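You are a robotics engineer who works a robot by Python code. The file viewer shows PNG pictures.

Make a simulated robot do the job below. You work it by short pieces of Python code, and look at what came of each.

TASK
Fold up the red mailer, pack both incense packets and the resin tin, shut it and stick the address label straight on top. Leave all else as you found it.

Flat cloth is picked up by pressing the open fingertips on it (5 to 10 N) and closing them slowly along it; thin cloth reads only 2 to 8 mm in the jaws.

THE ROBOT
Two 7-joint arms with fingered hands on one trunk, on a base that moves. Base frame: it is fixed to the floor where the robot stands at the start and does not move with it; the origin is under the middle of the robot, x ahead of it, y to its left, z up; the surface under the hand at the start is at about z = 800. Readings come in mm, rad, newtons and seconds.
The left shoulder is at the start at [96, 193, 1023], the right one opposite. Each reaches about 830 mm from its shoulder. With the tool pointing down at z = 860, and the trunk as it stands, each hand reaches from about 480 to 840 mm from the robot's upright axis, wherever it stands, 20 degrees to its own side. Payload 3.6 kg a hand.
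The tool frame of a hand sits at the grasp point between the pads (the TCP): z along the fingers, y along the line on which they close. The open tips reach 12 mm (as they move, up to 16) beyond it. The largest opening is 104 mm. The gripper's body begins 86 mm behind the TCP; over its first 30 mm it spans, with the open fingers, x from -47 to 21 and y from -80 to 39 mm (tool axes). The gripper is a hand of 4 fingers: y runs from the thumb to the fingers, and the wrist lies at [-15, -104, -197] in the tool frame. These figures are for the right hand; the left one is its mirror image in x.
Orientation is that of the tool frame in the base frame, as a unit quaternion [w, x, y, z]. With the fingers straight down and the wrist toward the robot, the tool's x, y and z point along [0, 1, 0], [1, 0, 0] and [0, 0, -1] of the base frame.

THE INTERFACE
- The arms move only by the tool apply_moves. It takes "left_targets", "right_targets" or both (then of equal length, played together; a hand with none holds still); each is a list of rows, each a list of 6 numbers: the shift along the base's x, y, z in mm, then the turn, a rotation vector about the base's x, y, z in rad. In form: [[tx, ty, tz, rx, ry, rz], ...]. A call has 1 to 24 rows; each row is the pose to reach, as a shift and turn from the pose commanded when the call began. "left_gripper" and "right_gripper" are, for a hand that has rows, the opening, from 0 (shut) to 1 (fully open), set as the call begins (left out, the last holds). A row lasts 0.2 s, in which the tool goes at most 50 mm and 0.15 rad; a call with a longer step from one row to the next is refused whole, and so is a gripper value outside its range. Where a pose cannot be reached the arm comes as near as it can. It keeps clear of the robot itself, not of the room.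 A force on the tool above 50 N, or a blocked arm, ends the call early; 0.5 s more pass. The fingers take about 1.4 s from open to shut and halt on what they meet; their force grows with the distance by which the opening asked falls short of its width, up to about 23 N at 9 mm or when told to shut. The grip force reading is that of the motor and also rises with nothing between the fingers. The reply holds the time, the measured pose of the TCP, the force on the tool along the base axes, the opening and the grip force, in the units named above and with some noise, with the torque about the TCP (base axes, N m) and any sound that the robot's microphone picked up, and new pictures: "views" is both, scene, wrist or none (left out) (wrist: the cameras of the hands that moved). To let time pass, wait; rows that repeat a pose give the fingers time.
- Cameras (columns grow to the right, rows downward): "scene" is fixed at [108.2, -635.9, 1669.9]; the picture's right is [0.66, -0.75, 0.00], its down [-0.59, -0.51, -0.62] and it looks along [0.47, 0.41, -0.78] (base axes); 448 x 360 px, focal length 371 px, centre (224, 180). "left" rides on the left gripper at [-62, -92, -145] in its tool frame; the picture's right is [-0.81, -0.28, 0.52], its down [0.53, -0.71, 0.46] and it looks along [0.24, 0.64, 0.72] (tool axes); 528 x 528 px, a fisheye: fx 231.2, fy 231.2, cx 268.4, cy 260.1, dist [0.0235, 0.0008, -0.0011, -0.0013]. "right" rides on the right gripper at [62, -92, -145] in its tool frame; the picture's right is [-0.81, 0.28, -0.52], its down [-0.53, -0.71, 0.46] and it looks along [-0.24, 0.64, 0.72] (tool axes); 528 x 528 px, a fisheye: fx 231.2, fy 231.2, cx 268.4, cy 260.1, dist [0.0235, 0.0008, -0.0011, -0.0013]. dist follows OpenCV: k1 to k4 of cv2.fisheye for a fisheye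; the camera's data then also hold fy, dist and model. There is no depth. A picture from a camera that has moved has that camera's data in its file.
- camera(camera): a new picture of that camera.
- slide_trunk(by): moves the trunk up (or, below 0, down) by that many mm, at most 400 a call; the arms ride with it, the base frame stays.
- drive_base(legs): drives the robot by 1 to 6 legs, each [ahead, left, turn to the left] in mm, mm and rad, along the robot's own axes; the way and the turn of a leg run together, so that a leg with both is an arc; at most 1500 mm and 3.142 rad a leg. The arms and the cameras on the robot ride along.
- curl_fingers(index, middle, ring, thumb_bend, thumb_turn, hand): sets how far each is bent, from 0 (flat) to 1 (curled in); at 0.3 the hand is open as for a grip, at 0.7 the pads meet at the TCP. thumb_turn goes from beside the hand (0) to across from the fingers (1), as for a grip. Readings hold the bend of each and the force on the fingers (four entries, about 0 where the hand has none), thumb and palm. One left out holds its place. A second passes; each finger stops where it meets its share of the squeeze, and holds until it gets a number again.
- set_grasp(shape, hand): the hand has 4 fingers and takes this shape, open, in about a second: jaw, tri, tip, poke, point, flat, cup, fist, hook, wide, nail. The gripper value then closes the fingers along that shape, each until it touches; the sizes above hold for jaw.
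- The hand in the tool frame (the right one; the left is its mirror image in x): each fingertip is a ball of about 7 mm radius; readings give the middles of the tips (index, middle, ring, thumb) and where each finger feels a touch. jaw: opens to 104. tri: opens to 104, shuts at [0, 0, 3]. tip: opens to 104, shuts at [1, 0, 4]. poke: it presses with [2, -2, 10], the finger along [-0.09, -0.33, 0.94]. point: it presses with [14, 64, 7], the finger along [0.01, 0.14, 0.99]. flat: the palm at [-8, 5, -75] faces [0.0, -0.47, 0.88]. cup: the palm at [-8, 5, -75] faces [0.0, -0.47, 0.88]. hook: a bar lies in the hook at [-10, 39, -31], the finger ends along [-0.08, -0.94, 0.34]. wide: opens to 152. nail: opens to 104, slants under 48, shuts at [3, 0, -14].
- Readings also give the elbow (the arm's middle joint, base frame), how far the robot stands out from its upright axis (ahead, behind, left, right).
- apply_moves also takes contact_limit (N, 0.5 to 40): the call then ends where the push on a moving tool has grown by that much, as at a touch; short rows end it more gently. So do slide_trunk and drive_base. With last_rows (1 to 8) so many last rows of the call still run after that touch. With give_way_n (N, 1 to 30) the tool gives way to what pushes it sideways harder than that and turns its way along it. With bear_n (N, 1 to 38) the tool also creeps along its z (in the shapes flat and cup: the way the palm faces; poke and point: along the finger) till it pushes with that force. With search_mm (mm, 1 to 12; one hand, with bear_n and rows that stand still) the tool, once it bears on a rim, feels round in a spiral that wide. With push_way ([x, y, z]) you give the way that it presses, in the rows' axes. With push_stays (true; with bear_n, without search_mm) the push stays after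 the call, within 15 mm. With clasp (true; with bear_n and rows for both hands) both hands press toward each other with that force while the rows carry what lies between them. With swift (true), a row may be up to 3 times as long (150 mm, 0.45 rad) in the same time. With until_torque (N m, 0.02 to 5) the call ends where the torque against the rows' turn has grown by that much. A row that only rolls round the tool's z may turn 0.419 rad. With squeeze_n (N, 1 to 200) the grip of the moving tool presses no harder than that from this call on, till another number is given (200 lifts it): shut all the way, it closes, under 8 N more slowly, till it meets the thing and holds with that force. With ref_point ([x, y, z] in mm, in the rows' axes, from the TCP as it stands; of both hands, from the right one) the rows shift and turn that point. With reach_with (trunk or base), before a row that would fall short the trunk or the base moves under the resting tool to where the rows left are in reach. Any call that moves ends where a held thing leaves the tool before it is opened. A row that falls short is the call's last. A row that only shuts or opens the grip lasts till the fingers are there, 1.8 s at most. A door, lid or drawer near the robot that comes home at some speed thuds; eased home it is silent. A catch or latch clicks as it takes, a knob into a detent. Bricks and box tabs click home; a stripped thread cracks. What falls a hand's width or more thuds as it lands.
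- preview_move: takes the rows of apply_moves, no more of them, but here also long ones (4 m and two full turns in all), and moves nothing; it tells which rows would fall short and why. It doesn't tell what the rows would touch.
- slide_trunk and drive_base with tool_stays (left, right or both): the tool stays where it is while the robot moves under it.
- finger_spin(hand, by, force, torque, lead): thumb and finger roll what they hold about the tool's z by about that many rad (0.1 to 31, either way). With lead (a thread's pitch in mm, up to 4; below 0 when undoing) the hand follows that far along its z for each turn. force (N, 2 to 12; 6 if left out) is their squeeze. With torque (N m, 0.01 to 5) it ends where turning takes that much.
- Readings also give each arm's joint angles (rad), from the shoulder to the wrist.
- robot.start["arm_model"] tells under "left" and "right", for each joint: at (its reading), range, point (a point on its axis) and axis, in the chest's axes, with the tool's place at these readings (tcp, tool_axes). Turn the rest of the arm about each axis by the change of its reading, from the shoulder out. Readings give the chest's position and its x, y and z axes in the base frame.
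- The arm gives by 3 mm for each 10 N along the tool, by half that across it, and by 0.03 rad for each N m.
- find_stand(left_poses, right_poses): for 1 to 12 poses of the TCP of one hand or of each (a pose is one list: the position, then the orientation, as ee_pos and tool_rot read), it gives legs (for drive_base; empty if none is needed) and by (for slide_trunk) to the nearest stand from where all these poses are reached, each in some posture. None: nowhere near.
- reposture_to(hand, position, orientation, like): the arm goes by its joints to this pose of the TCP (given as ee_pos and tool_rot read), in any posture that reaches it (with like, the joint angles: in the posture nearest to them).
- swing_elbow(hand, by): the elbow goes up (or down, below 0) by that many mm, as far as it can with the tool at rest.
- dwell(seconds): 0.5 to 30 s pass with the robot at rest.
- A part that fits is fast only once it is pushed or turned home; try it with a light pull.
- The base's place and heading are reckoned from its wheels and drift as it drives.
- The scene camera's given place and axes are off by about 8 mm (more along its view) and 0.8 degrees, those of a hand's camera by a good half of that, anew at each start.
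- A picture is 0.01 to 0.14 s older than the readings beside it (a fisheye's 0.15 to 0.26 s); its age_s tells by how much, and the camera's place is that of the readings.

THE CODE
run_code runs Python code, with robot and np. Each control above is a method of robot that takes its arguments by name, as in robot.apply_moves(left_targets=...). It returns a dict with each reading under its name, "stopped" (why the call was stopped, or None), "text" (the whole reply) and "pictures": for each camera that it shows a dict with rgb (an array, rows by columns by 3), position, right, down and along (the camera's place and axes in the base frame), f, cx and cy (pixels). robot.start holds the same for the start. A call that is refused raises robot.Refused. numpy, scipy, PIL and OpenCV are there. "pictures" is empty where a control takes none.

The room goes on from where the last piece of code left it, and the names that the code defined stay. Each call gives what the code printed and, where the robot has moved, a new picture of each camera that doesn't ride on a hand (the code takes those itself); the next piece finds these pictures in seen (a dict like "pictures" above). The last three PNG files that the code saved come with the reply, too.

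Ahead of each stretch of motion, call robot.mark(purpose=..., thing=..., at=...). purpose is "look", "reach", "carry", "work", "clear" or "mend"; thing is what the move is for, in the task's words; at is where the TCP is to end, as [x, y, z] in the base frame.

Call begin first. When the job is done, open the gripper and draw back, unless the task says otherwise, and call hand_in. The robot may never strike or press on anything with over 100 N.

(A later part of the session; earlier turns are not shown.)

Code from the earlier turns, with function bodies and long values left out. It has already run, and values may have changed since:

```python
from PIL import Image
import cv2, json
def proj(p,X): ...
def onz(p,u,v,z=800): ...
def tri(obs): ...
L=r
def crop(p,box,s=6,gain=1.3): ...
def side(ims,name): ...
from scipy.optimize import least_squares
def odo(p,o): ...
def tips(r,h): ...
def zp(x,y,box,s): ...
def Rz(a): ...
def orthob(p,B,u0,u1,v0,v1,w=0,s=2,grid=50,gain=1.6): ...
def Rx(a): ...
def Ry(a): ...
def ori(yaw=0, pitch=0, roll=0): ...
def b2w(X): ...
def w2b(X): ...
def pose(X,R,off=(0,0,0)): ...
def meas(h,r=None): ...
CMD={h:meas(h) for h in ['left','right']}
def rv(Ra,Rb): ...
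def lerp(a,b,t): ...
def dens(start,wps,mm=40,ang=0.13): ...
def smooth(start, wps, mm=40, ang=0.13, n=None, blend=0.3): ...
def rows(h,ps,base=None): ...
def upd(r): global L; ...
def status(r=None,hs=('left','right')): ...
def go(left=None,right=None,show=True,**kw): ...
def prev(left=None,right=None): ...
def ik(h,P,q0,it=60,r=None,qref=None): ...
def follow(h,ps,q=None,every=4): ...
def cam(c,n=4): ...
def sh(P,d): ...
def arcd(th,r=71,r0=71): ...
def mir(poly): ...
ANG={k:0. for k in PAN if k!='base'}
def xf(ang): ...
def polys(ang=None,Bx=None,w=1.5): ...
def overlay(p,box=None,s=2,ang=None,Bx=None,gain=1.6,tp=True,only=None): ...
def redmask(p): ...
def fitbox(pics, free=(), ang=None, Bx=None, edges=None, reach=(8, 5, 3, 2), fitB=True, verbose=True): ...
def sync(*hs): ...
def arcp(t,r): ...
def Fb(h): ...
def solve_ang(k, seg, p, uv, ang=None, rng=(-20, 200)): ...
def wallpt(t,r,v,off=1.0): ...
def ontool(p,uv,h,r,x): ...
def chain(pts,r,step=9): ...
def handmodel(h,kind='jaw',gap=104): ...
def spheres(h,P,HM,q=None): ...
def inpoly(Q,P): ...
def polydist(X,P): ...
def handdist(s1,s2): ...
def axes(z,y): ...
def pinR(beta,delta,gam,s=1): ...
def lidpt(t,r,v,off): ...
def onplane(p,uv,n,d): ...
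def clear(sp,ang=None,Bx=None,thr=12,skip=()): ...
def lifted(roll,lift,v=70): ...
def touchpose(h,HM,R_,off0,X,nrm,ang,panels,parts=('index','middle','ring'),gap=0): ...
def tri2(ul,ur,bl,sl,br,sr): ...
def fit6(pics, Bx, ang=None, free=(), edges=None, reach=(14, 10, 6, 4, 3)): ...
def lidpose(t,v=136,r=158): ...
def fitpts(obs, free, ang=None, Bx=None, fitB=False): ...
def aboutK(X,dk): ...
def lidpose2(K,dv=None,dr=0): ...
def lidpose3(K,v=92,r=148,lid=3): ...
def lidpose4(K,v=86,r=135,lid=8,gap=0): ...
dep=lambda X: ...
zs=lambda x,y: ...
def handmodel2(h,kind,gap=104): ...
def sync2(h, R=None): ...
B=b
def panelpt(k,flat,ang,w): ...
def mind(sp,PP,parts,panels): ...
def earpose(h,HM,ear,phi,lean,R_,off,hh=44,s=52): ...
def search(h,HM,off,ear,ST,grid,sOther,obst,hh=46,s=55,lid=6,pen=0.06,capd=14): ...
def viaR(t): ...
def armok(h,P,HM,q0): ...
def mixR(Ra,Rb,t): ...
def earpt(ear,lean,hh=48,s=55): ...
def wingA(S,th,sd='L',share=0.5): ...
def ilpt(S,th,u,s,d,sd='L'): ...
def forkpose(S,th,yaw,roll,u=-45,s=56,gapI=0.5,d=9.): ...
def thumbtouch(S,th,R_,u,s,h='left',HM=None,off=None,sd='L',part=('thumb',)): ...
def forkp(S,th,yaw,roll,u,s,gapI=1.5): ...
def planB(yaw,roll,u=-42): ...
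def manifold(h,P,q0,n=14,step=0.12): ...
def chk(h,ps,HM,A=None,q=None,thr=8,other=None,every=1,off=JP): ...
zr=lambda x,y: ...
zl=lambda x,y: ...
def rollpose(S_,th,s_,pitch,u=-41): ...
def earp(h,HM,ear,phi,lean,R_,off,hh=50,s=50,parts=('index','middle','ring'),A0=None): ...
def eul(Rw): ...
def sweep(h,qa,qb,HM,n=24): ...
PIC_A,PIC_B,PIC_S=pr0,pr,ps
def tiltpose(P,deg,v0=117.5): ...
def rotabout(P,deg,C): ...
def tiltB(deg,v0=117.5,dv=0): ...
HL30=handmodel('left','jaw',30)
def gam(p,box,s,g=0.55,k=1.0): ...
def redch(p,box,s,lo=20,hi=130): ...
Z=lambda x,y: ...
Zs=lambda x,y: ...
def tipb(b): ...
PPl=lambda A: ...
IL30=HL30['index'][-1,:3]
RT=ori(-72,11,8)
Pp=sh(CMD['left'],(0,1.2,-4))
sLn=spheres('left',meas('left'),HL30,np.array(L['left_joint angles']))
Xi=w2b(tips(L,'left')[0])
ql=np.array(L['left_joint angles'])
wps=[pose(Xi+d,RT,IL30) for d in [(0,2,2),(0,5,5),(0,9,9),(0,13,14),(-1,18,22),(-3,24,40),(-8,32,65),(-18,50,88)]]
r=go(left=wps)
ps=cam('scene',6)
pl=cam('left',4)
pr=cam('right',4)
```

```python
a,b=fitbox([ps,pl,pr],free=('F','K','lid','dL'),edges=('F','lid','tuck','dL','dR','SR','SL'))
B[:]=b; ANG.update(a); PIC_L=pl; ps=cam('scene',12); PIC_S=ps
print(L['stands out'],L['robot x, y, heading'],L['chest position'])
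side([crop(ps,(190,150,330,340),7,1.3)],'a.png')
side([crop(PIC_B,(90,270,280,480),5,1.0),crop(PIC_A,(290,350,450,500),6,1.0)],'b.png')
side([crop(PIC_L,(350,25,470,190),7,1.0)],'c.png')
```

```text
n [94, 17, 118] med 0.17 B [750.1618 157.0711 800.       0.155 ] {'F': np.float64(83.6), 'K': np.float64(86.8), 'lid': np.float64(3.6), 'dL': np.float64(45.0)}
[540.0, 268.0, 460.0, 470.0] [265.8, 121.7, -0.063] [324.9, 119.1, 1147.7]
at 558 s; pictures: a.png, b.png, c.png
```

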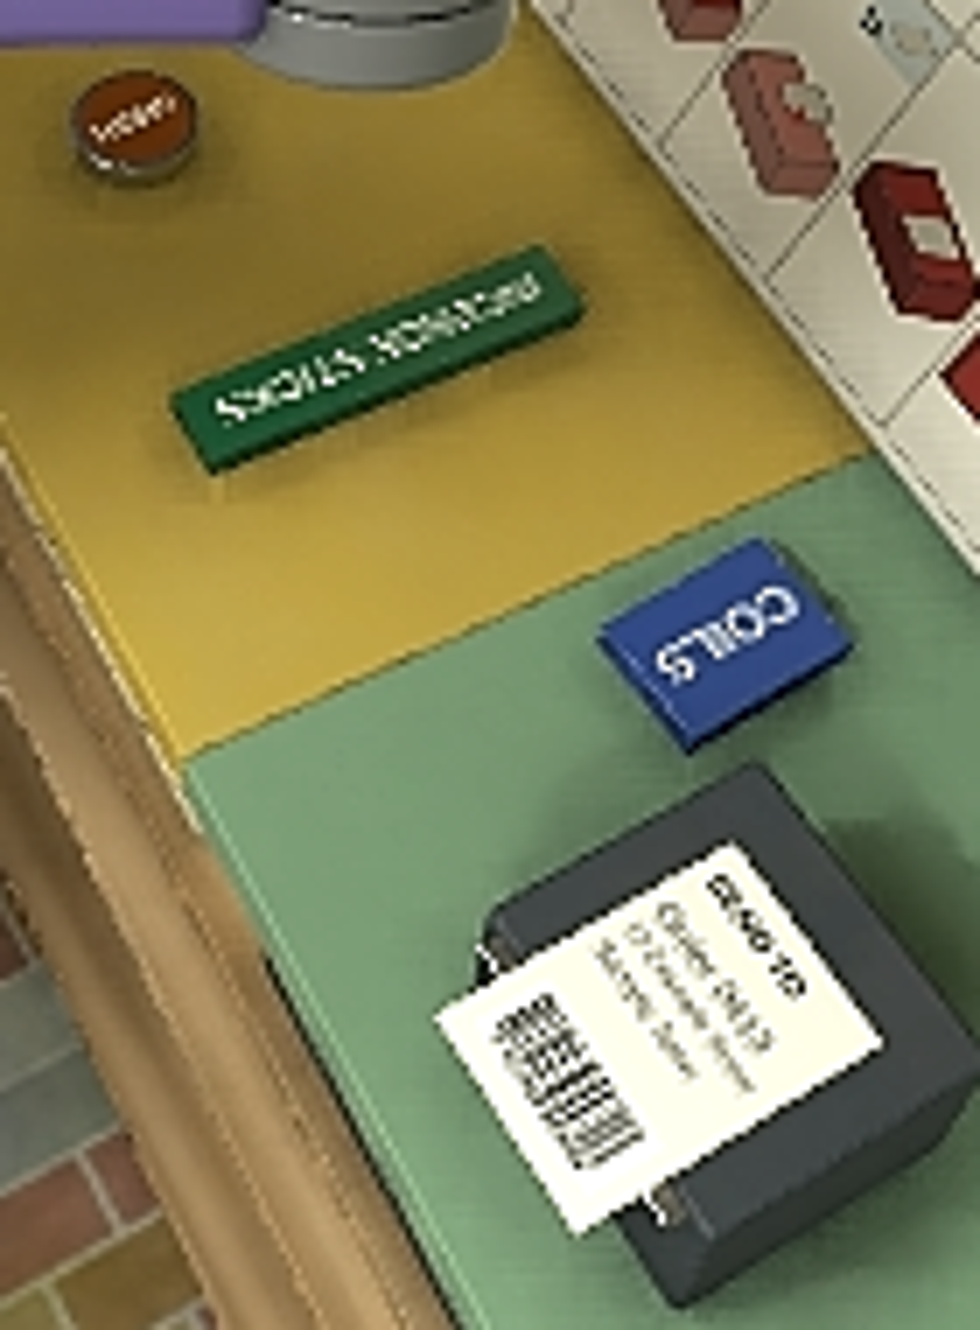

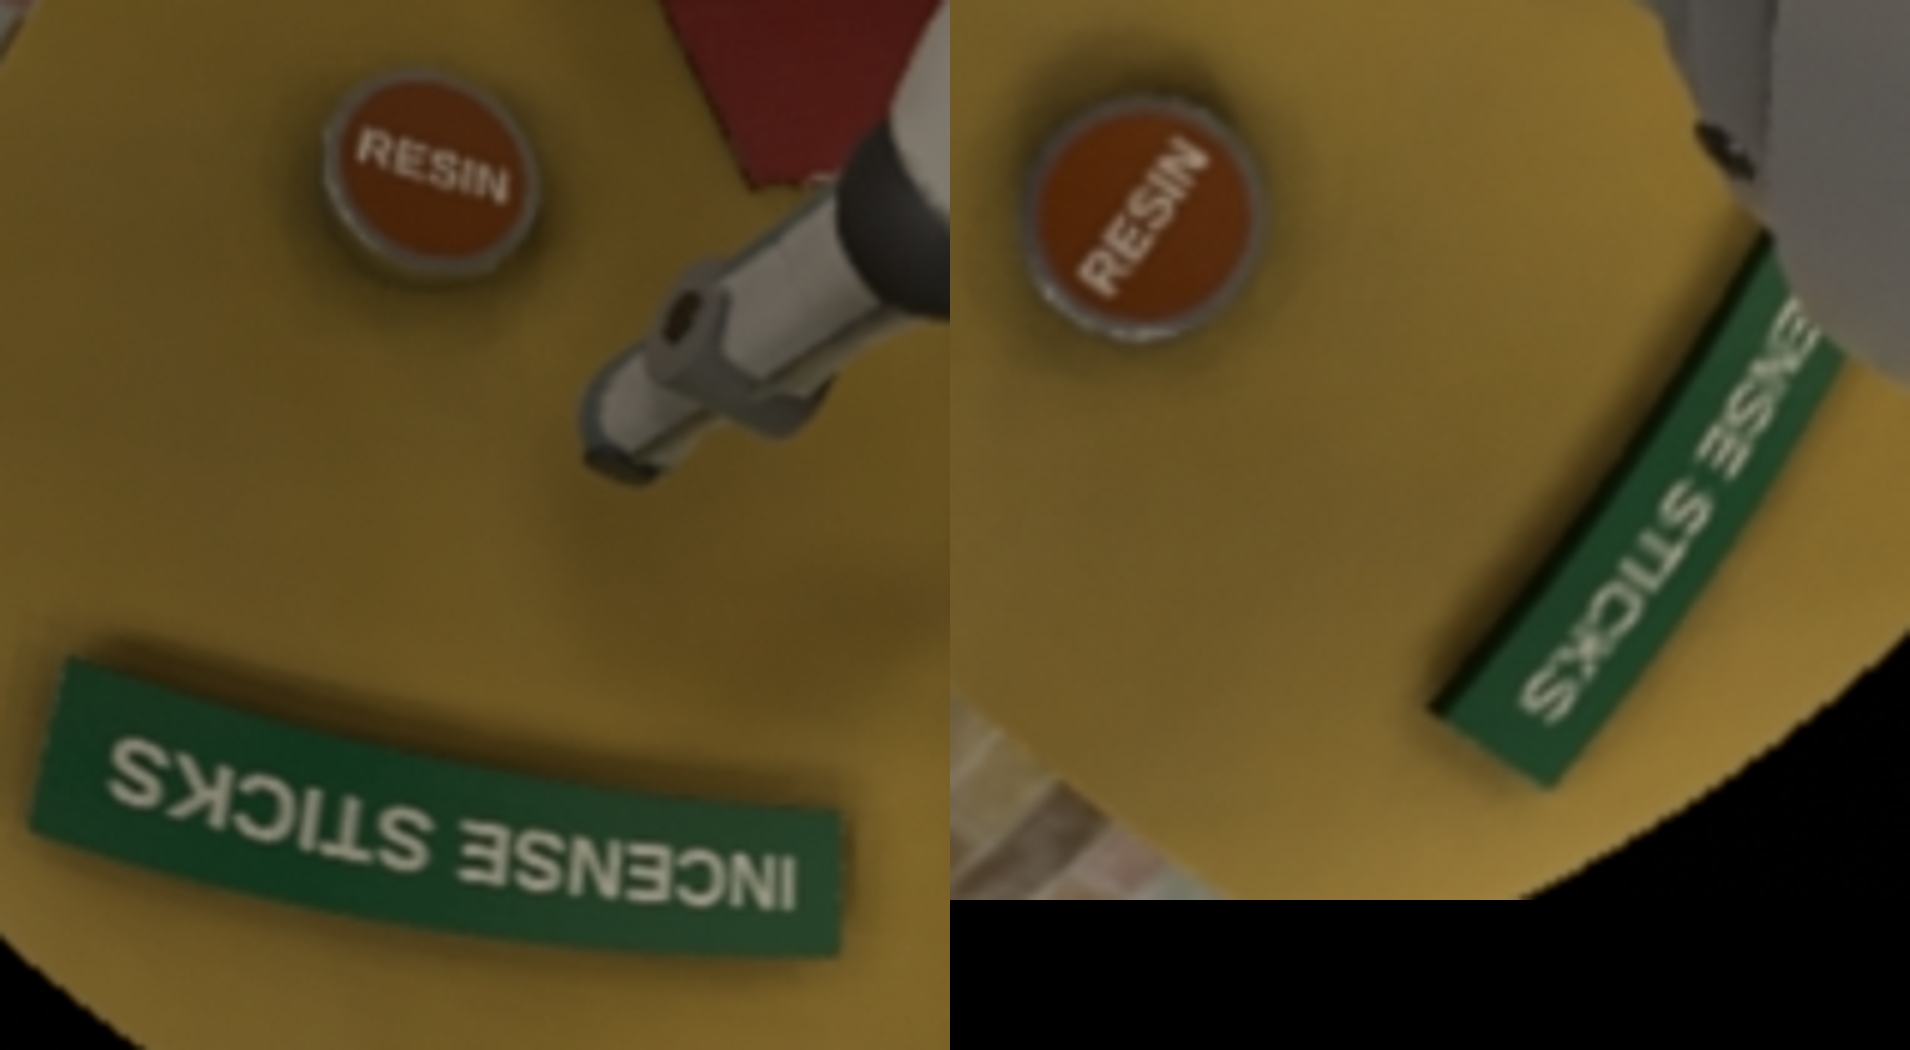

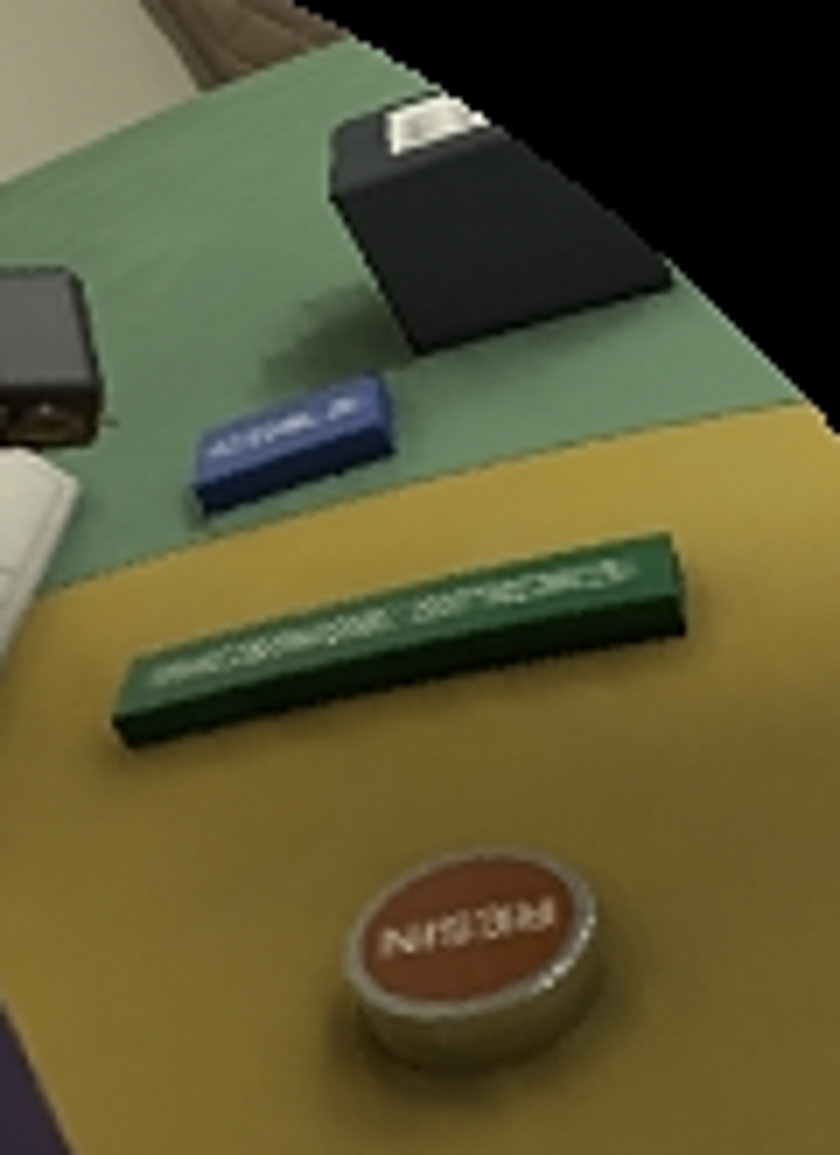

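```python
S7=lambda x,y:zp(x,y,(190,150,330,340),7); B5=lambda x,y:zp(x,y,(90,270,280,480),5); A6=lambda x,y:zp(x-950,y,(290,350,450,500),6); L7=lambda x,y:zp(x,y,(350,25,470,190),7)
def bpt(x,s):  # x: cx,cy,yaw,len,wid,h ; s: (+far,+left,top)
    return np.array([x[0],x[1],800])+Rz(x[2])@np.array([s[0]*x[3]/2,s[1]*x[4]/2,s[2]*x[5]])
def fitblock(obs,x0):
    s=least_squares(lambda x:np.concatenate([(proj(p,bpt(x,c))-uv)*w for p,c,uv,w in obs]),x0); print(s.x.round(2),'yaw',np.degrees(s.x[2]).round(1),'res',np.abs(s.fun).max().round(1)); return s.x
STK=fitblock([(PIC_B,(-1,1,1),B5(67,655),1),(PIC_B,(-1,-1,1),B5(28,830),1),(PIC_B,(1,1,1),B5(843,812),1),(PIC_B,(1,-1,1),B5(840,957),1),
  (PIC_A,(-1,1,1),A6(1447,720),1),(PIC_A,(-1,-1,1),A6(1553,792),1),(PIC_A,(-1,1,0),A6(1426,710),1),
  (PIC_S,(-1,1,1),S7(171,398),1),(PIC_S,(1,1,1),S7(540,243),1),(PIC_S,(1,-1,1),S7(586,300),1),(PIC_S,(-1,-1,1),S7(212,460),1),(PIC_S,(-1,-1,0),S7(213,477),1),
  (PIC_L,(-1,-1,1),L7(670,533),.5),(PIC_L,(-1,1,1),L7(683,595),.5),(PIC_L,(-1,1,0),L7(686,635),.5),(PIC_L,(1,1,1),L7(111,718),.5),(PIC_L,(1,1,0),L7(130,750),.5),(PIC_L,(1,-1,1),L7(135,657),.5)],[605,-272,-0.38,175,35,15])
COI=fitblock([(PIC_S,(-1,1,1),S7(598,632),1),(PIC_S,(1,1,1),S7(762,536),1),(PIC_S,(1,-1,1),S7(855,635),1),(PIC_S,(-1,-1,1),S7(690,738),1),(PIC_S,(-1,-1,0),S7(688,755),1),
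  (PIC_L,(-1,-1,1),L7(382,372),.5),(PIC_L,(-1,1,1),L7(388,422),.5),(PIC_L,(-1,1,0),L7(397,452),.5),(PIC_L,(1,1,1),L7(193,487),.5),(PIC_L,(1,1,0),L7(205,515),.5),(PIC_L,(1,-1,1),L7(203,432),.5)],[590,-452,-0.3,80,55,18])
Xt=tri([(PIC_B,*B5(432,171)),(PIC_A,*A6(1146,215)),(PIC_S,*S7(135,120)),(PIC_L,*L7(473,932))]) if False else None
s=least_squares(lambda X:np.concatenate([proj(p,X)-uv for p,uv in [(PIC_B,B5(432,171)),(PIC_A,A6(1146,215)),(PIC_S,S7(135,120)),(PIC_L,L7(473,932))]]),[625,-118,820]); TIN=s.x; print('tin',TIN.round(1),s.fun.round(1))
print([np.linalg.norm(onz(p,*a_,TIN[2])-onz(p,*b_,TIN[2])).round(1) for p,a_,b_ in [(PIC_A,A6(1022,215),A6(1270,215)),(PIC_B,B5(323,165),B5(541,180)),(PIC_L,L7(345,955),L7(600,912))]])
DSP=fitblock([(PIC_S,(1,1,1),S7(757,760),1),(PIC_S,(1,-1,1),S7(985,1065),1),(PIC_S,(-1,-1,1),S7(712,1240),1),(PIC_S,(-1,1,1),S7(487,917),1),(PIC_S,(-1,-1,0),S7(680,1310),1),(PIC_S,(1,-1,0),S7(935,1148),1),
  (PIC_L,(1,1,1),L7(332,195),.5),(PIC_L,(1,1,0),L7(418,356),.5),(PIC_L,(-1,1,0),L7(672,288),.5),(PIC_L,(1,-1,1),L7(333,132),.5)],[460,-530,-0.35,110,130,80])
lab=[S7(735,840),S7(887,1043),S7(578,1238),S7(433,1018)]
for z in (800+DSP[5],):
    Q=np.array([onz(PIC_S,*u,z) for u in lab]); print(Q.round(1),np.linalg.norm(Q-np.roll(Q,-1,0),axis=1).round(1))
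```

```text
[ 609.37 -271.45   -0.37  167.36   34.56   14.07] yaw -21.3 res 1.3
[ 593.7  -447.51   -0.26   76.49   51.15   15.6 ] yaw -15.1 res 0.7
tin [ 628.8 -118.4  815.4] [-0.2 -0.6  0.1  1.2  0.5  0.3 -1.2  0.6]
[np.float64(55.6), np.float64(55.8), np.float64(57.6)]
[ 459.1  -533.91   -0.31  104.83  115.72   72.85] yaw -17.8 res 0.7
[[ 499.4 -505.4  872.9]
 [ 475.5 -578.7  872.9]
 [ 365.4 -543.7  872.9]
 [ 388.2 -470.6  872.9]] [ 77.1 115.6  76.6 116.5]
at 558 s; pictures: none, as the robot has not moved
```

```python
def wpose(X,hd,pt=0,ro=0,off=(0,0,0)):
    Rw=ori(hd,pt,ro); return (np.array(X,float)-Rw@np.asarray(off,float),Rw)
def blockdist(sp,x,z0=800):
    v=np.vstack(list(sp.values())); Q=(v[:,:3]-[x[0],x[1],z0+x[5]/2])@Rz(x[2])
    return round((np.linalg.norm(np.maximum(np.abs(Q)-np.array(x[3:6])/2,0),axis=1)-v[:,3]).min())
HR70=handmodel('right','jaw',70); HR60=handmodel('right','jaw',60); HR44=handmodel('right','jaw',44); HR66=handmodel('right','jaw',66)
qr=np.array(L['right_joint angles'])
GC=wpose((COI[0],COI[1],813.5),np.degrees(COI[2])+90,off=(-4,0,0)); GS=wpose((STK[0],STK[1],813),np.degrees(STK[2])+90,off=(-5,0,0)); GT=wpose((TIN[0],TIN[1],813.5),85,off=(-2,0,0))
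PC=pose((-26,-49,16.5),ori(0,0,0),(-4,0,0)); PS=pose((22,0,16),ori(0,0,0),(-5,0,0)); PT=pose((-29,46,16.5),ori(95,0,0),(-2,0,0))
for nm,P,HM in [('GC',GC,HR70),('PC',PC,HR60),('GS',GS,HR60),('PS',PS,HR44),('GT',GT,HR70),('PT',PT,HR66)]:
    path=dens(CMD['right'],[P]); q=qr
    for p_ in path: q,e,er,_=ik('right',p_,q)
    sp=spheres('right',P,HM,q); print(nm,round(e),q.round(1),'disp',blockdist(sp,DSP),clear(sp,ANG,thr=8,skip=('base',)))
for X,R_ in [((-40,200,130),ori(-65,5,0)),((-30,190,140),ori(-45,0,0)),((0,200,130),ori(-20,0,-10)),((10,190,130),ori(0,0,-20))]:
    P=pose(X,R_); q,e,dh,dw=armok('left',P,HL30,ql); sp=spheres('left',P,HL30,q); print(X,round(e),q.round(1),dh,dw,clear(sp,thr=25),handdist(sp,spheres('right',PT,HR66))[0],handdist(sp,spheres('right',PS,HR66))[0])
```

```text
GC 0 [ 2.   1.5 -1.9  1.   2.4 -1.4 -2.1] disp 42 index-table:2 middle-table:1 ring-table:5 thumb-table:3
PC 0 [ 1.7  0.5 -1.6  2.1  0.5 -1.4  1.4] disp 270 index-table:5 middle-table:4 thumb-table:6 thumb-F:3 thenar-F:6
GS 0 [ 2.   1.6 -1.9  1.8  2.2 -0.9 -1.4] disp 132 index-table:1 middle-table:1 ring-table:5 thumb-table:2
PS 0 [ 1.8  0.3 -1.6  1.8  0.6 -1.4  1.4] disp 329 index-table:4 middle-table:4 middle-K:-1 ring-table:8 ring-K:3 thumb-table:5
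GT 0 [ 2.1  1.3 -2.   2.1  2.  -0.8 -1.1] disp 198 index-table:2 middle-table:1 ring-table:5 thumb-table:3
PT 0 [ 2.   0.3 -1.8  1.5  2.  -0.8 -0.9] disp 366 index-table:5 middle-table:4 middle-eFL:5 middle-IL:1 ring-IL:3 thumb-table:6
(-40, 200, 130) 0 [ 1.1  1.6 -0.7  2.3  1.8 -0.7 -0.4] 96 103  88 82
(-30, 190, 140) 0 [ 1.2  1.5 -0.6  2.4  1.4 -1.   0.3] 111 98 middle-dL:22 83 83
(0, 200, 130) 0 [ 1.   1.5 -0.5  2.3  1.2 -1.   0.8] 99 98  96 124
(10, 190, 130) 0 [ 0.8  1.4 -0.3  2.4  1.  -1.   1.3] 97 100  96 111
at 558 s; pictures: none, as the robot has not moved
```

```python
sync2('right',CMD['right'][1]); m=meas('right'); X0=w2b(m[0]); Rr=Rz(-B[3])@CMD['right'][1]; print(X0.round(1))
HOVC=wpose((COI[0]-4,COI[1]+8,875),np.degrees(COI[2])+90,off=(-4,0,0))
r1=[pose(X0+(0,0,1),Rr),pose(X0+(0,1,3),Rr),pose(X0+(0,2,8),Rr),pose(X0+(0,3,40),mixR(Rr,ori(90,0,-10),0.5)),pose(X0+(-4,2,72),ori(90,0,-10))]
r2=smooth(r1[-1],[wpose((700,-20,935),93,0,-5),wpose((630,-250,925),82),HOVC],mm=42)
pathR=r1+r2
PARK=pose((-15,190,130),ori(-3,0,-20))
pathL=smooth(CMD['left'],[pose((-15,30,130),ori(-62,8,4)),pose((-35,120,135),ori(-35,3,-8)),PARK],n=len(pathR))
print(len(pathR))
q=np.array(L['right_joint angles']); ql=np.array(L['left_joint angles'])
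for i,(Pl,Pr_) in enumerate(zip(pathL,pathR)):
    q,e,_,_=ik('right',Pr_,q); ql,el,dh,dw=armok('left',Pl,HL30,ql); sr=spheres('right',Pr_,HR70,q); sl=spheres('left',Pl,HL30,ql)
    print(i,round(e),round(el),handdist(sl,sr)[0],'h',dh,'disp',blockdist(sr,DSP),'R:',clear(sr,thr=10),'L:',clear(sl,thr=15))
```

```text
right cmd-meas [-1.3 -2.5 -9.4] fit 1.0
[ -30.2 -117.3   32.8]
18
0 0 0 37 h 85 disp 257 R:  L: 
1 0 0 52 h 74 disp 258 R:  L: 
2 0 0 66 h 65 disp 260 R:  L: 
3 0 0 71 h 59 disp 273 R:  L: 
4 0 0 83 h 54 disp 285 R:  L: 
5 0 0 127 h 51 disp 275 R:  L: 
6 0 0 175 h 51 disp 261 R:  L: 
7 0 0 226 h 53 disp 247 R:  L: 
8 0 0 277 h 57 disp 236 R:  L: 
9 0 0 328 h 64 disp 228 R:  L: ring-dL:13
10 0 0 378 h 72 disp 225 R:  L: ring-dL:6
11 0 0 427 h 81 disp 218 R:  L: middle-dL:14 ring-dL:4
12 0 0 476 h 91 disp 202 R:  L: middle-dL:7 ring-dL:13
13 0 0 525 h 102 disp 180 R:  L: middle-dL:8
14 0 0 573 h 110 disp 142 R:  L: 
15 0 0 617 h 112 disp 105 R:  L: 
16 0 0 661 h 114 disp 70 R:  L: 
17 0 0 679 h 117 disp 42 R:  L:
at 558 s; pictures: scene
```

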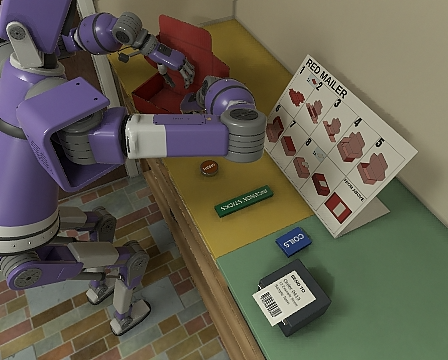

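```python
PARK=pose((-22,195,130),ori(-6,-3,-18))
pathL=smooth(CMD['left'],[pose((-25,30,130),ori(-64,6,4)),pose((-55,125,135),ori(-45,0,-6)),pose((-45,180,132),ori(-22,-3,-13)),PARK],n=len(pathR))
ql=np.array(L['left_joint angles']); ok=True
for i,Pl in enumerate(pathL):
    ql,el,dh,dw=armok('left',Pl,HL30,ql); c=clear(spheres('left',Pl,HL30,ql),dict(ANG,dL=55),thr=14)
    if c or el>3: print(i,round(el),dh,c); ok=ok and el<8
if ok:
    robot.mark(purpose='reach',thing='incense packet (coils)',at=GC[0].tolist())
    r=go(left=pathL,right=pathR,right_gripper=0.68,squeeze_n=10)
    pr=cam('right',6); ps=cam('scene',5); pl=cam('left',4)
def ovblock(p,blocks,box=None,s=2,gain=1.4,tin=None):
    box=box or (0,0,p['rgb'].shape[1],p['rgb'].shape[0]); im=np.array(crop(p,box,s,gain))
    def line(Q): cv2.polylines(im,[(((proj(p,Q)+0.5-box[:2])*s)*8).astype(np.int32)],False,(0,255,255),1,cv2.LINE_AA,3)
    for x in blocks:
        c=[(-1,-1),(1,-1),(1,1),(-1,1)]
        for i in range(4):
            line(np.linspace(bpt(x,(*c[i],1)),bpt(x,(*c[(i+1)%4],1)),8)); line(np.linspace(bpt(x,(*c[i],0)),bpt(x,(*c[i],1)),3))
    if tin is not None: line(np.array([tin+28*np.array([np.cos(t),np.sin(t),0]) for t in np.linspace(0,6.284,40)]))
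    return Image.fromarray(im)
side([ovblock(pr,[COI,DSP,STK],None,2,tin=TIN),overlay(ps,(120,0,280,160),5.5)],'a.png')
```

```text
t=562.6 stopped=None
 left: box=[-22.3 194.8 129.9] err=[-0.3 -0.2 -0.1] rerr=0.018 F=[-0.3  1.  -0.4] T=[0.02, 0.0, 0.04] gap=31.1 ff=[0.0, 0.0, 0.0, 0.0, 0.1, 0.0]
   tips=[[-0.2, 184.9, 126.6], [1.1, 200.9, 121.0], [3.7, 218.5, 119.9], [-44.7, 197.2, 127.9]] q=[1.12, 1.6, -0.67, 2.4, 1.17, -0.93, 1.15] elb=[-277.  514.  348.]
 right: box=[-254.1 -563.7   74.3] err=[ 0.2 -0.7 -0.7] rerr=0.014 F=[ 0.8 -0.8  0.5] T=[0.02, 0.01, -0.03] gap=73.6 ff=[0.0, 0.0, 0.0, 0.0, 0.0, 0.0]
   tips=[[-242.0, -522.5, 68.8], [-226.9, -529.0, 70.3], [-212.6, -535.0, 73.9], [-271.4, -602.2, 72.0]] q=[2.05, 1.58, -1.76, 1.17, 2.28, -1.54, -1.87] elb=[-491. -476.  329.]
at 563 s; pictures: scene, a.png
```

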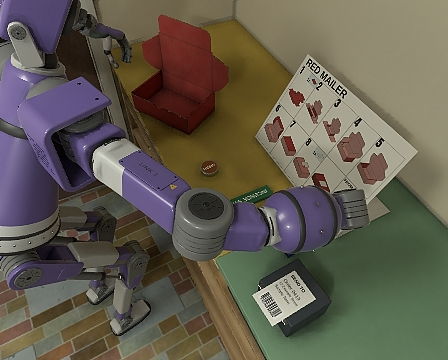

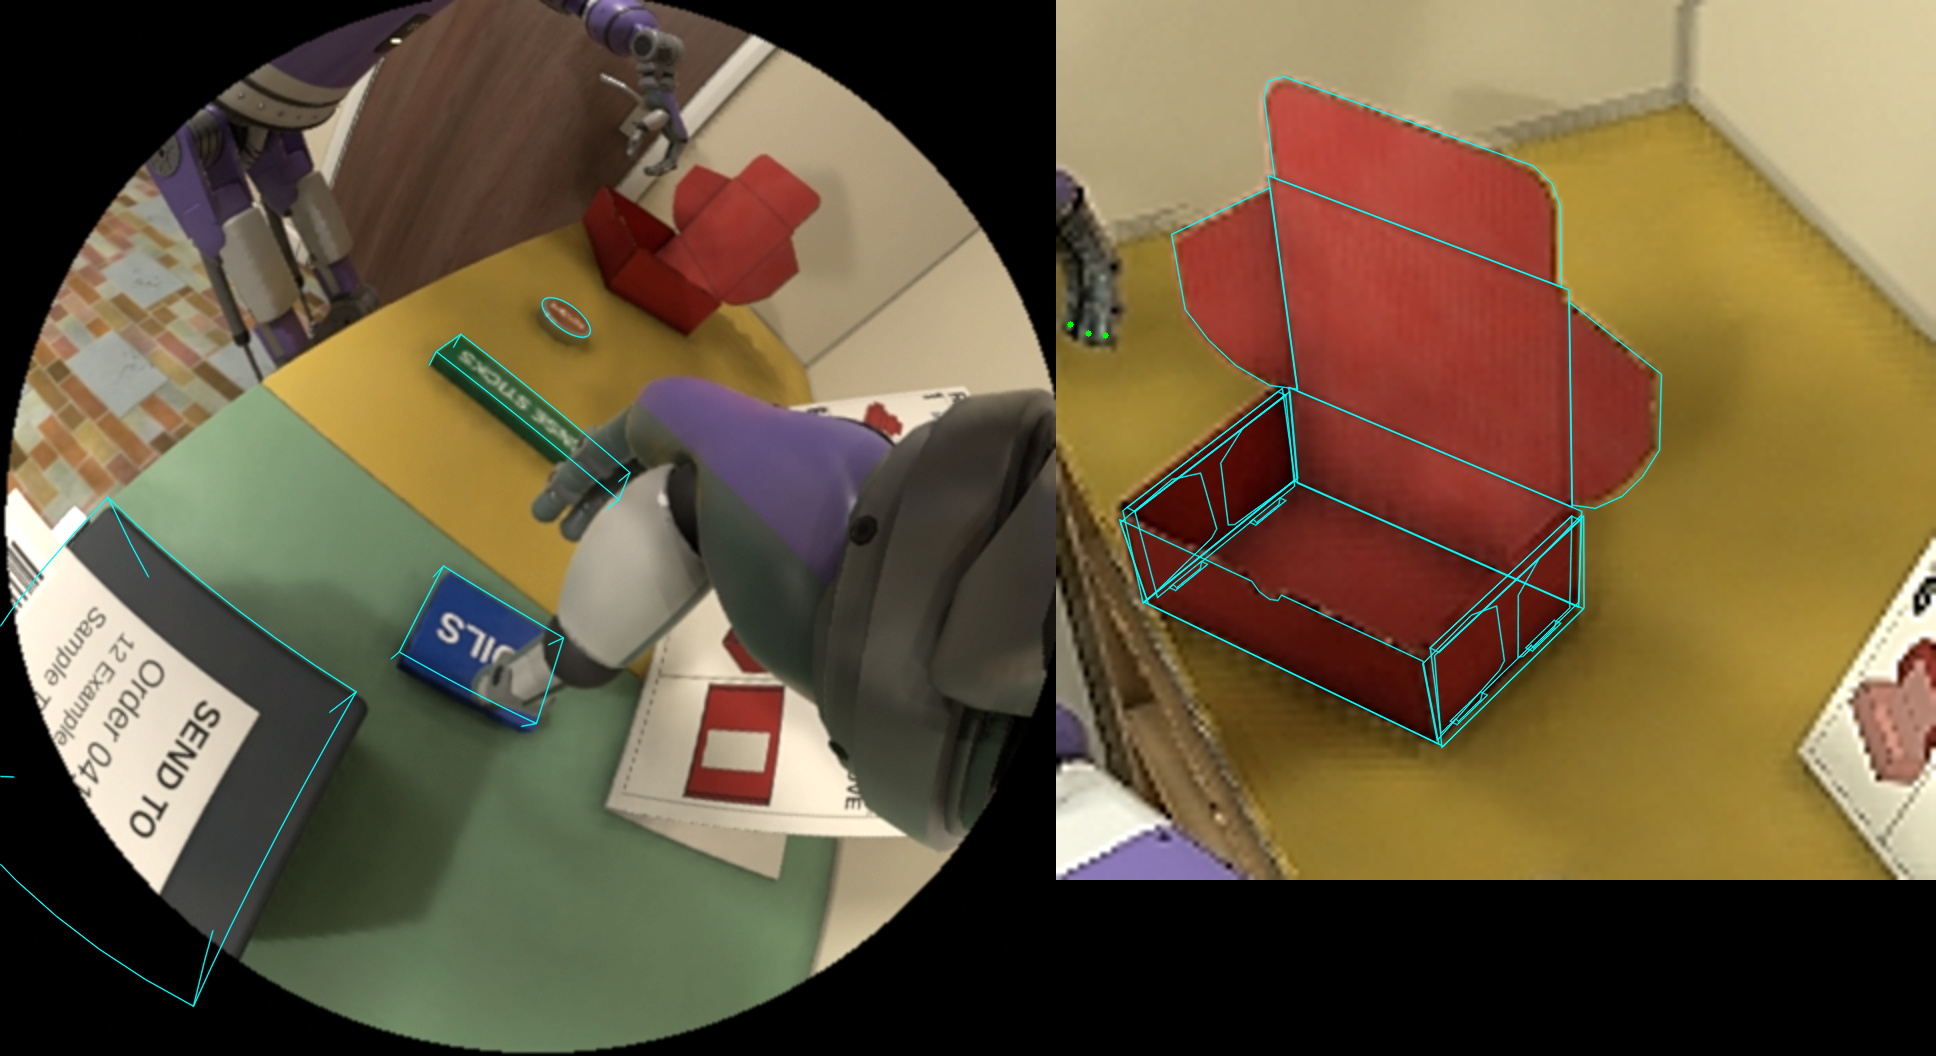

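```python
PIC_D=pr
a,b=fitbox([ps,pl,pr],free=('F','K','lid','dL'),edges=('F','lid','tuck','dL','dR','SR','SL')); B[:]=b; ANG.update(a)
GC=wpose((COI[0]+0.5,COI[1]-1,814),np.degrees(COI[2])+90,off=(-4,0,0))
robot.mark(purpose='reach',thing='incense packet (coils)',at=GC[0].tolist())
r=go(right=[lerp(CMD['right'],GC,t) for t in (0.35,0.7,0.92,1,1)],show=False); print(r['stopped'],r['right_contact_force'])
r=go(right=[GC],right_gripper=0.3,squeeze_n=10)
```

```text
n [222, 233, 104] med 0.37 B [750.2114 162.3376 800.       0.1529] {'F': np.float64(85.9), 'K': np.float64(87.6), 'lid': np.float64(2.2), 'dL': np.float64(55.3)}
None [-0.2, -0.7, -0.6]
t=565.4 stopped=None
 left: box=[-23.5 189.7 129.8] err=[-0.2 -0.1 -0.2] rerr=0.019 F=[-0.2  0.  -0.3] T=[-0.01, -0.02, 0.0] gap=31.1 ff=[0.0, 0.1, 0.0, 0.0, 0.0, 0.0]
   tips=[[-1.5, 179.8, 126.4], [-0.1, 195.8, 120.8], [2.4, 213.4, 119.7], [-46.0, 192.0, 127.8]] q=[1.12, 1.6, -0.67, 2.4, 1.17, -0.93, 1.14] elb=[-277.  505.  347.]
 right: box=[-251.  -578.6   14.2] err=[-0.1 -0.2  0.2] rerr=0.014 F=[ 0.3 -0.4  0.2] T=[-0.01, 0.02, -0.01] gap=48.4 ff=[4.5, 3.9, 1.4, 0.0, 10.0, 0.0]
   tips=[[-244.0, -547.5, 10.1], [-228.9, -555.9, 10.5], [-213.9, -563.5, 14.1], [-265.3, -609.6, 11.5]] q=[1.9, 1.47, -1.83, 1.01, 2.42, -1.43, -2.05] elb=[-458. -483.  321.]
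 | left_mean force: [0.04, 0.1, 0.18]
 | right_mean force: [0.08, 0.15, 0.31]
 | right_touch: [[6.4, 25.9, 4.3], [-10.7, 24.6, 4.2], [-26.6, 23.7, -0.2], [0.2, -28.8, 3.2]]
at 565 s; pictures: scene
```

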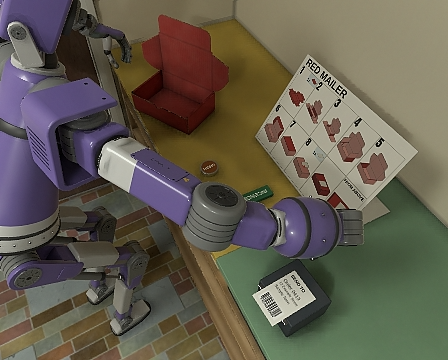

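```python
for p_ in (ps,pl): fitbox([p_],edges=('F','lid','tuck','dL','dR','SR','SL'))
HOV=pose((-26,-52,104),ori(0,0,0),(-4,-2,0))
path=[sh(GC,(0,0,10)),sh(GC,(0,0,30))]+smooth(sh(GC,(0,0,30)),[wpose((598,-410,885),70),wpose((660,-160,925),42),pose((-35,-120,118),ori(8,0,0)),HOV],mm=42)
print(len(path)); chk('right',path,HR60,thr=10,every=3)
robot.mark(purpose='carry',thing='incense packet (coils)',at=pose((-26,-52,16.5),ori(0,0,0))[0].tolist())
r=go(right=path+[HOV])
pr=cam('right',6); pl=cam('left',4); ps=cam('scene',4)
for p_ in (pr,): fitbox([p_],edges=('F','lid','tuck','dL','dR','SR','SL'))
side([overlay(pr,None,1.9),overlay(pl,None,1.8)],'a.png')
```

```text
n [223] med 0.13 B [749.2562 160.0348 800.       0.148 ] {}
n [234] med 0.37 B [750.068  162.661  800.       0.1541] {}
17
  2 [-241. -551.   68.] e 0 [ 2.   1.6 -1.7  1.3  2.3 -1.4 -1.8]   
  5 [-197. -445.   98.] e 0 [ 2.1  1.7 -1.7  1.8  2.1 -1.1 -1.2]   
  8 [-150. -337.  114.] e 0 [ 2.1  1.6 -1.6  2.2  1.8 -0.9 -0.4]   
  11 [ -97. -230.  119.] e 0 [ 2.1  1.3 -1.6  2.3  1.2 -1.   0.5]   
  14 [ -42. -124.  113.] e 0 [ 2.   0.8 -1.6  2.3  0.9 -1.3  1.2]   
  16 [-24. -48. 101.] e 0 [ 2.   0.5 -1.6  2.1  0.8 -1.5  1.5]   
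t=569.5 stopped=None
 left: box=[-23.7 189.3 130. ] err=[-0.4 -0.5  0. ] rerr=0.019 F=[0.2 0.3 0. ] T=[-0.01, 0.0, 0.03] gap=31.1 ff=[0.1, 0.0, 0.1, 0.0, 0.0, 0.0]
   tips=[[-1.6, 179.4, 126.6], [-0.3, 195.4, 121.0], [2.2, 213.0, 119.9], [-46.1, 191.6, 128.0]] q=[1.12, 1.6, -0.67, 2.4, 1.18, -0.93, 1.14] elb=[-280.  505.  342.]
 right: box=[-24.1 -48.5 104.1] err=[-0.1 -0.5  0.1] rerr=0.010 F=[-0.2 -0.6 -0.5] T=[0.0, -0.03, 0.02] gap=48.6 ff=[4.7, 3.7, 1.4, 0.0, 9.8, 0.0]
   tips=[[5.6, -42.1, 100.0], [5.6, -59.5, 100.5], [4.9, -76.2, 103.9], [-59.4, -48.6, 100.6]] q=[2.03, 0.48, -1.62, 2.13, 0.83, -1.46, 1.49] elb=[-192. -347.  315.]
 | right_touch: [[6.2, 26.3, 4.8], [-11.2, 25.0, 4.0], [-27.2, 23.7, -0.4], [0.1, -28.8, 3.5]]
n [91] med 0.16 B [747.8692 160.8942 800.       0.1573] {}
at 569 s; pictures: scene, a.png
```

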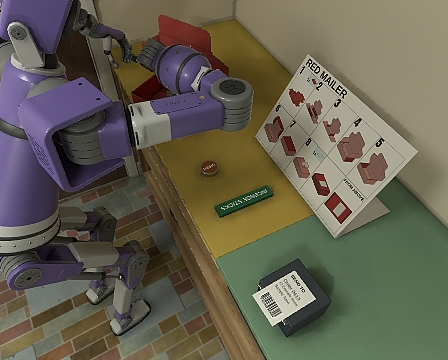

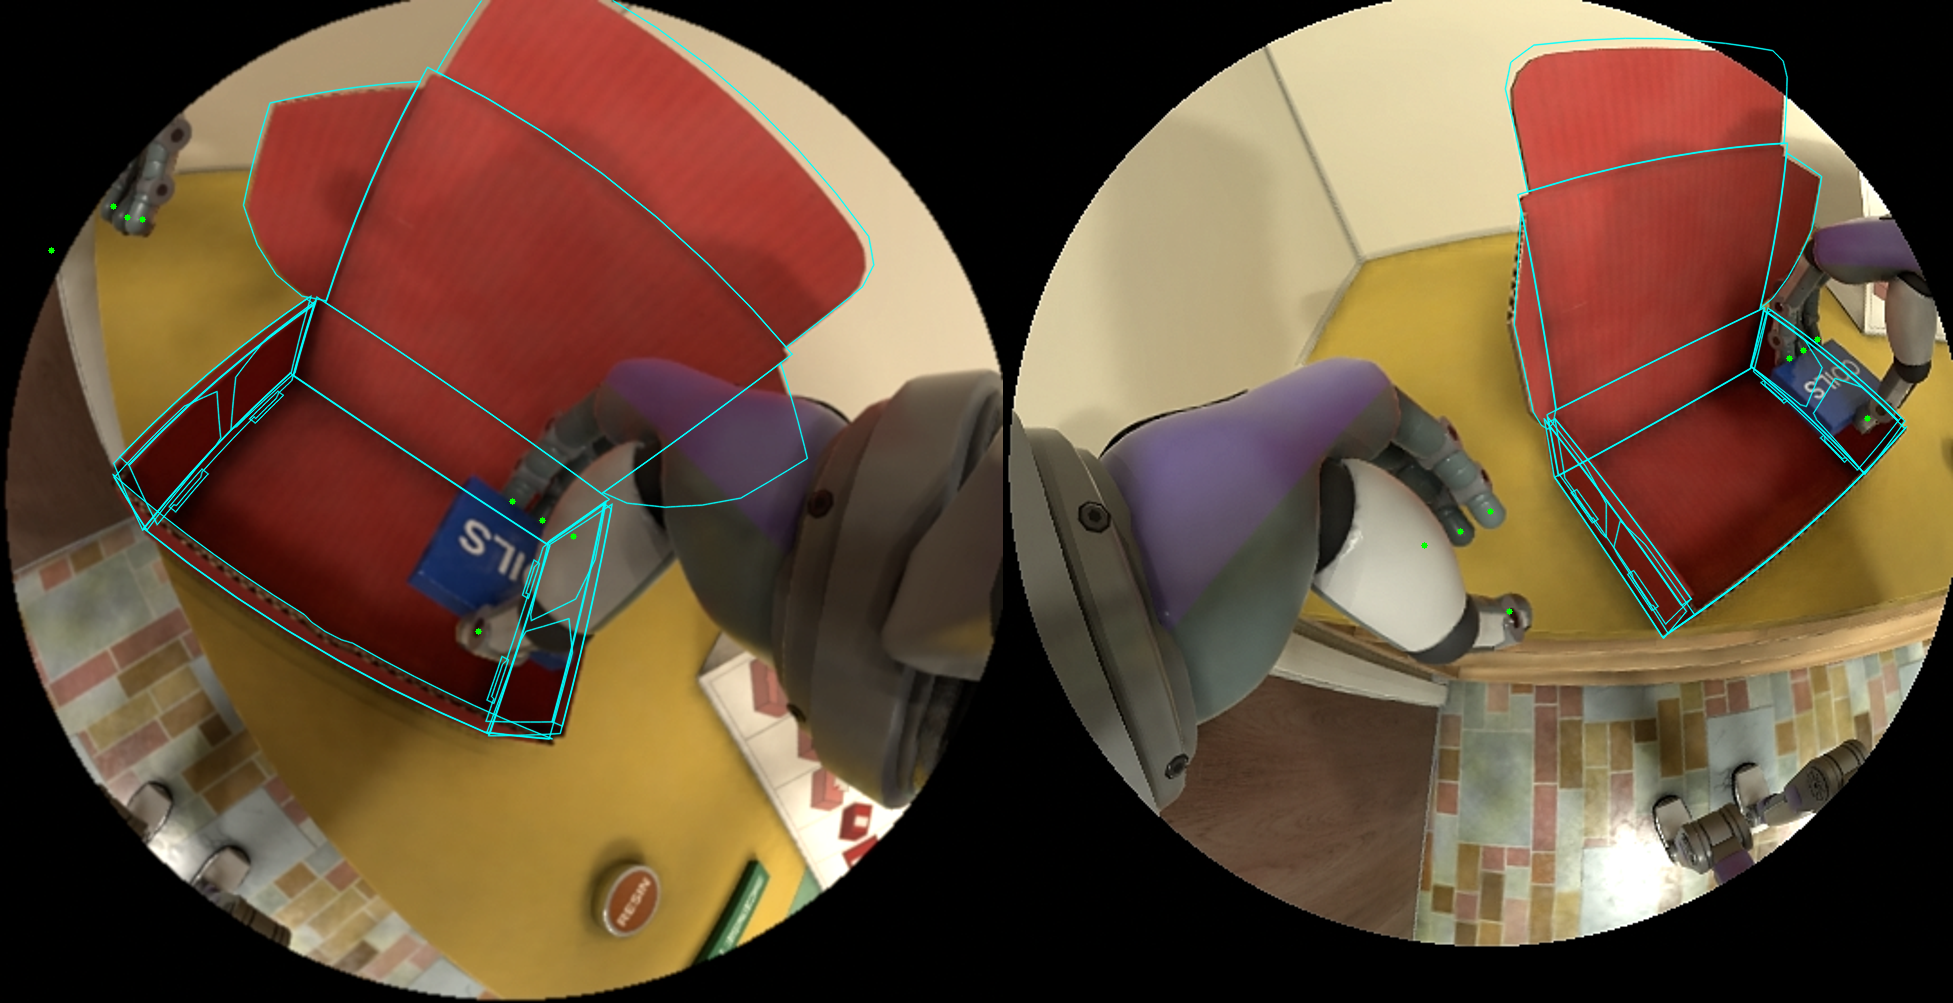

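```python
B[:]=[748.5,160.7,800,0.154]
PC=pose((-25,-52,17),ori(0,0,0),(-4,-2,0))
robot.mark(purpose='carry',thing='incense packet (coils)',at=PC[0].tolist())
r=go(right=[lerp(CMD['right'],PC,t) for t in (0.25,0.55,0.8,0.93,0.985,1,1)])
```

```text
t=571.1 stopped=None
 left: box=[-21.3 191.1 129.8] err=[-0.2 -0.  -0.2] rerr=0.019 F=[-0.1 -0.4 -0.3] T=[0.01, -0.01, 0.03] gap=31.1 ff=[0.0, 0.1, 0.1, 0.0, 0.0, 0.1]
   tips=[[0.7, 181.2, 126.4], [2.0, 197.2, 120.8], [4.6, 214.8, 119.7], [-43.8, 193.5, 127.8]] q=[1.12, 1.61, -0.67, 2.4, 1.18, -0.93, 1.14] elb=[-278.  507.  342.]
 right: box=[-24.5 -49.3  17.2] err=[-1.5 -1.3  0.2] rerr=0.010 F=[0.6 0.7 0. ] T=[0.02, 0.02, -0.03] gap=48.6 ff=[4.7, 3.8, 1.3, 0.0, 9.9, 0.0]
   tips=[[5.2, -42.9, 13.1], [5.2, -60.3, 13.6], [4.5, -77.0, 17.0], [-59.8, -49.4, 13.7]] q=[1.87, 0.47, -1.74, 2.06, 0.6, -1.36, 1.53] elb=[-197. -339.  260.]
 | right_touch: [[6.2, 25.4, 3.6], [-10.5, 25.0, 3.8], [-27.1, 24.4, -0.7], [-0.5, -28.6, 2.6]]
at 571 s; pictures: scene
```

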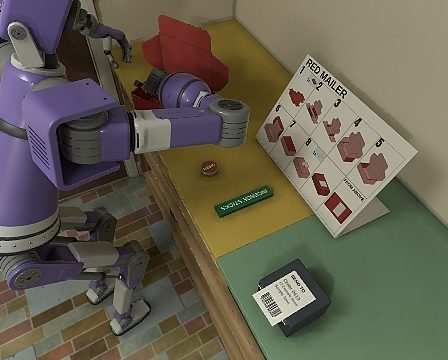

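```python
GS=wpose((STK[0],STK[1],813.3),np.degrees(STK[2])+90,off=(-5,0,0))
Pq=sh(PC,(3,0,0))
p1=[sh(PC,(2,0,0)),Pq,sh(Pq,(1,0,12)),sh(Pq,(2,0,45))]
p2=smooth(p1[-1],[pose((-22,-58,108),ori(4,0,0)),wpose((690,-60,915),35),(GS[0]+(4,25,75),ori(64)),(GS[0]+(0,0,22),GS[1])],mm=40)+[(GS[0]+(0,0,5),GS[1]),GS,GS]
path=p1+p2; print(len(path)); chk('right',path,HR60,thr=6,every=2)
robot.mark(purpose='reach',thing='incense packet (sticks)',at=GS[0].tolist())
r=go(right=path,right_gripper=0.57)
pr=cam('right',4); ps=cam('scene',4)
side([ovblock(pr,[STK],None,1.8,tin=TIN),overlay(ps,(120,0,280,160),5.5)],'a.png')
```

```text
19
  1 [-20. -48.  14.] e 0 [ 1.9  0.5 -1.7  2.1  0.6 -1.4  1.5]  index-table:5 index-base:4 middle-table:5 middle-base:3 thumb-base:5 
  3 [-18. -48.  59.] e 0 [ 2.   0.5 -1.7  2.1  0.7 -1.4  1.5]   
  5 [-38. -93. 105.] e 0 [ 2.   0.7 -1.6  2.2  0.9 -1.3  1.3]   
  7 [ -71. -162.  109.] e 0 [ 2.1  1.  -1.6  2.3  1.  -1.1  0.9]   
  9 [-106. -230.  107.] e 0 [ 2.1  1.3 -1.7  2.3  1.3 -0.9  0.4]   
  11 [-146. -294.   99.] e 0 [ 2.1  1.6 -1.7  2.2  1.7 -0.8 -0.3]   
  13 [-186. -358.   84.] e 0 [ 2.1  1.7 -1.7  2.1  2.  -1.  -0.9]   
  15 [-208. -403.   32.] e 0 [ 2.   1.7 -1.8  1.9  2.1 -1.  -1.3]   
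  17 [-208. -403.   10.] e 0 [ 2.   1.6 -1.9  1.8  2.2 -0.9 -1.4]  index-table:2 middle-table:1 ring-table:5 thumb-table:3 
  18 [-208. -403.   10.] e 0 [ 2.   1.6 -1.9  1.8  2.2 -0.9 -1.4]  index-table:2 middle-table:1 ring-table:5 thumb-table:3 
t=575.0 stopped=None
 left: box=[-21.3 191.2 129.9] err=[-0.2  0.1 -0.1] rerr=0.019 F=[0.5 0.8 0.2] T=[-0.01, -0.01, -0.01] gap=31.1 ff=[0.0, 0.0, 0.1, 0.0, 0.0, 0.0]
   tips=[[0.7, 181.3, 126.5], [2.0, 197.3, 120.9], [4.6, 214.9, 119.8], [-43.8, 193.6, 127.9]] q=[1.04, 1.61, -0.59, 2.4, 1.18, -0.92, 1.15] elb=[-275.  509.  345.]
 right: box=[-208.2 -403.7   14.1] err=[-0.1 -0.6  0.8] rerr=0.012 F=[ 0.4 -0.7  0.5] T=[0.04, 0.03, 0.0] gap=59.0 ff=[0.0, 0.1, 0.1, 0.0, 0.0, 0.1]
   tips=[[-194.7, -369.4, 10.7], [-180.2, -376.9, 10.2], [-166.8, -385.2, 14.3], [-227.4, -436.8, 11.1]] q=[1.94, 1.64, -1.83, 1.84, 2.16, -0.94, -1.39] elb=[-508. -479.  327.]
at 575 s; pictures: scene, a.png
```

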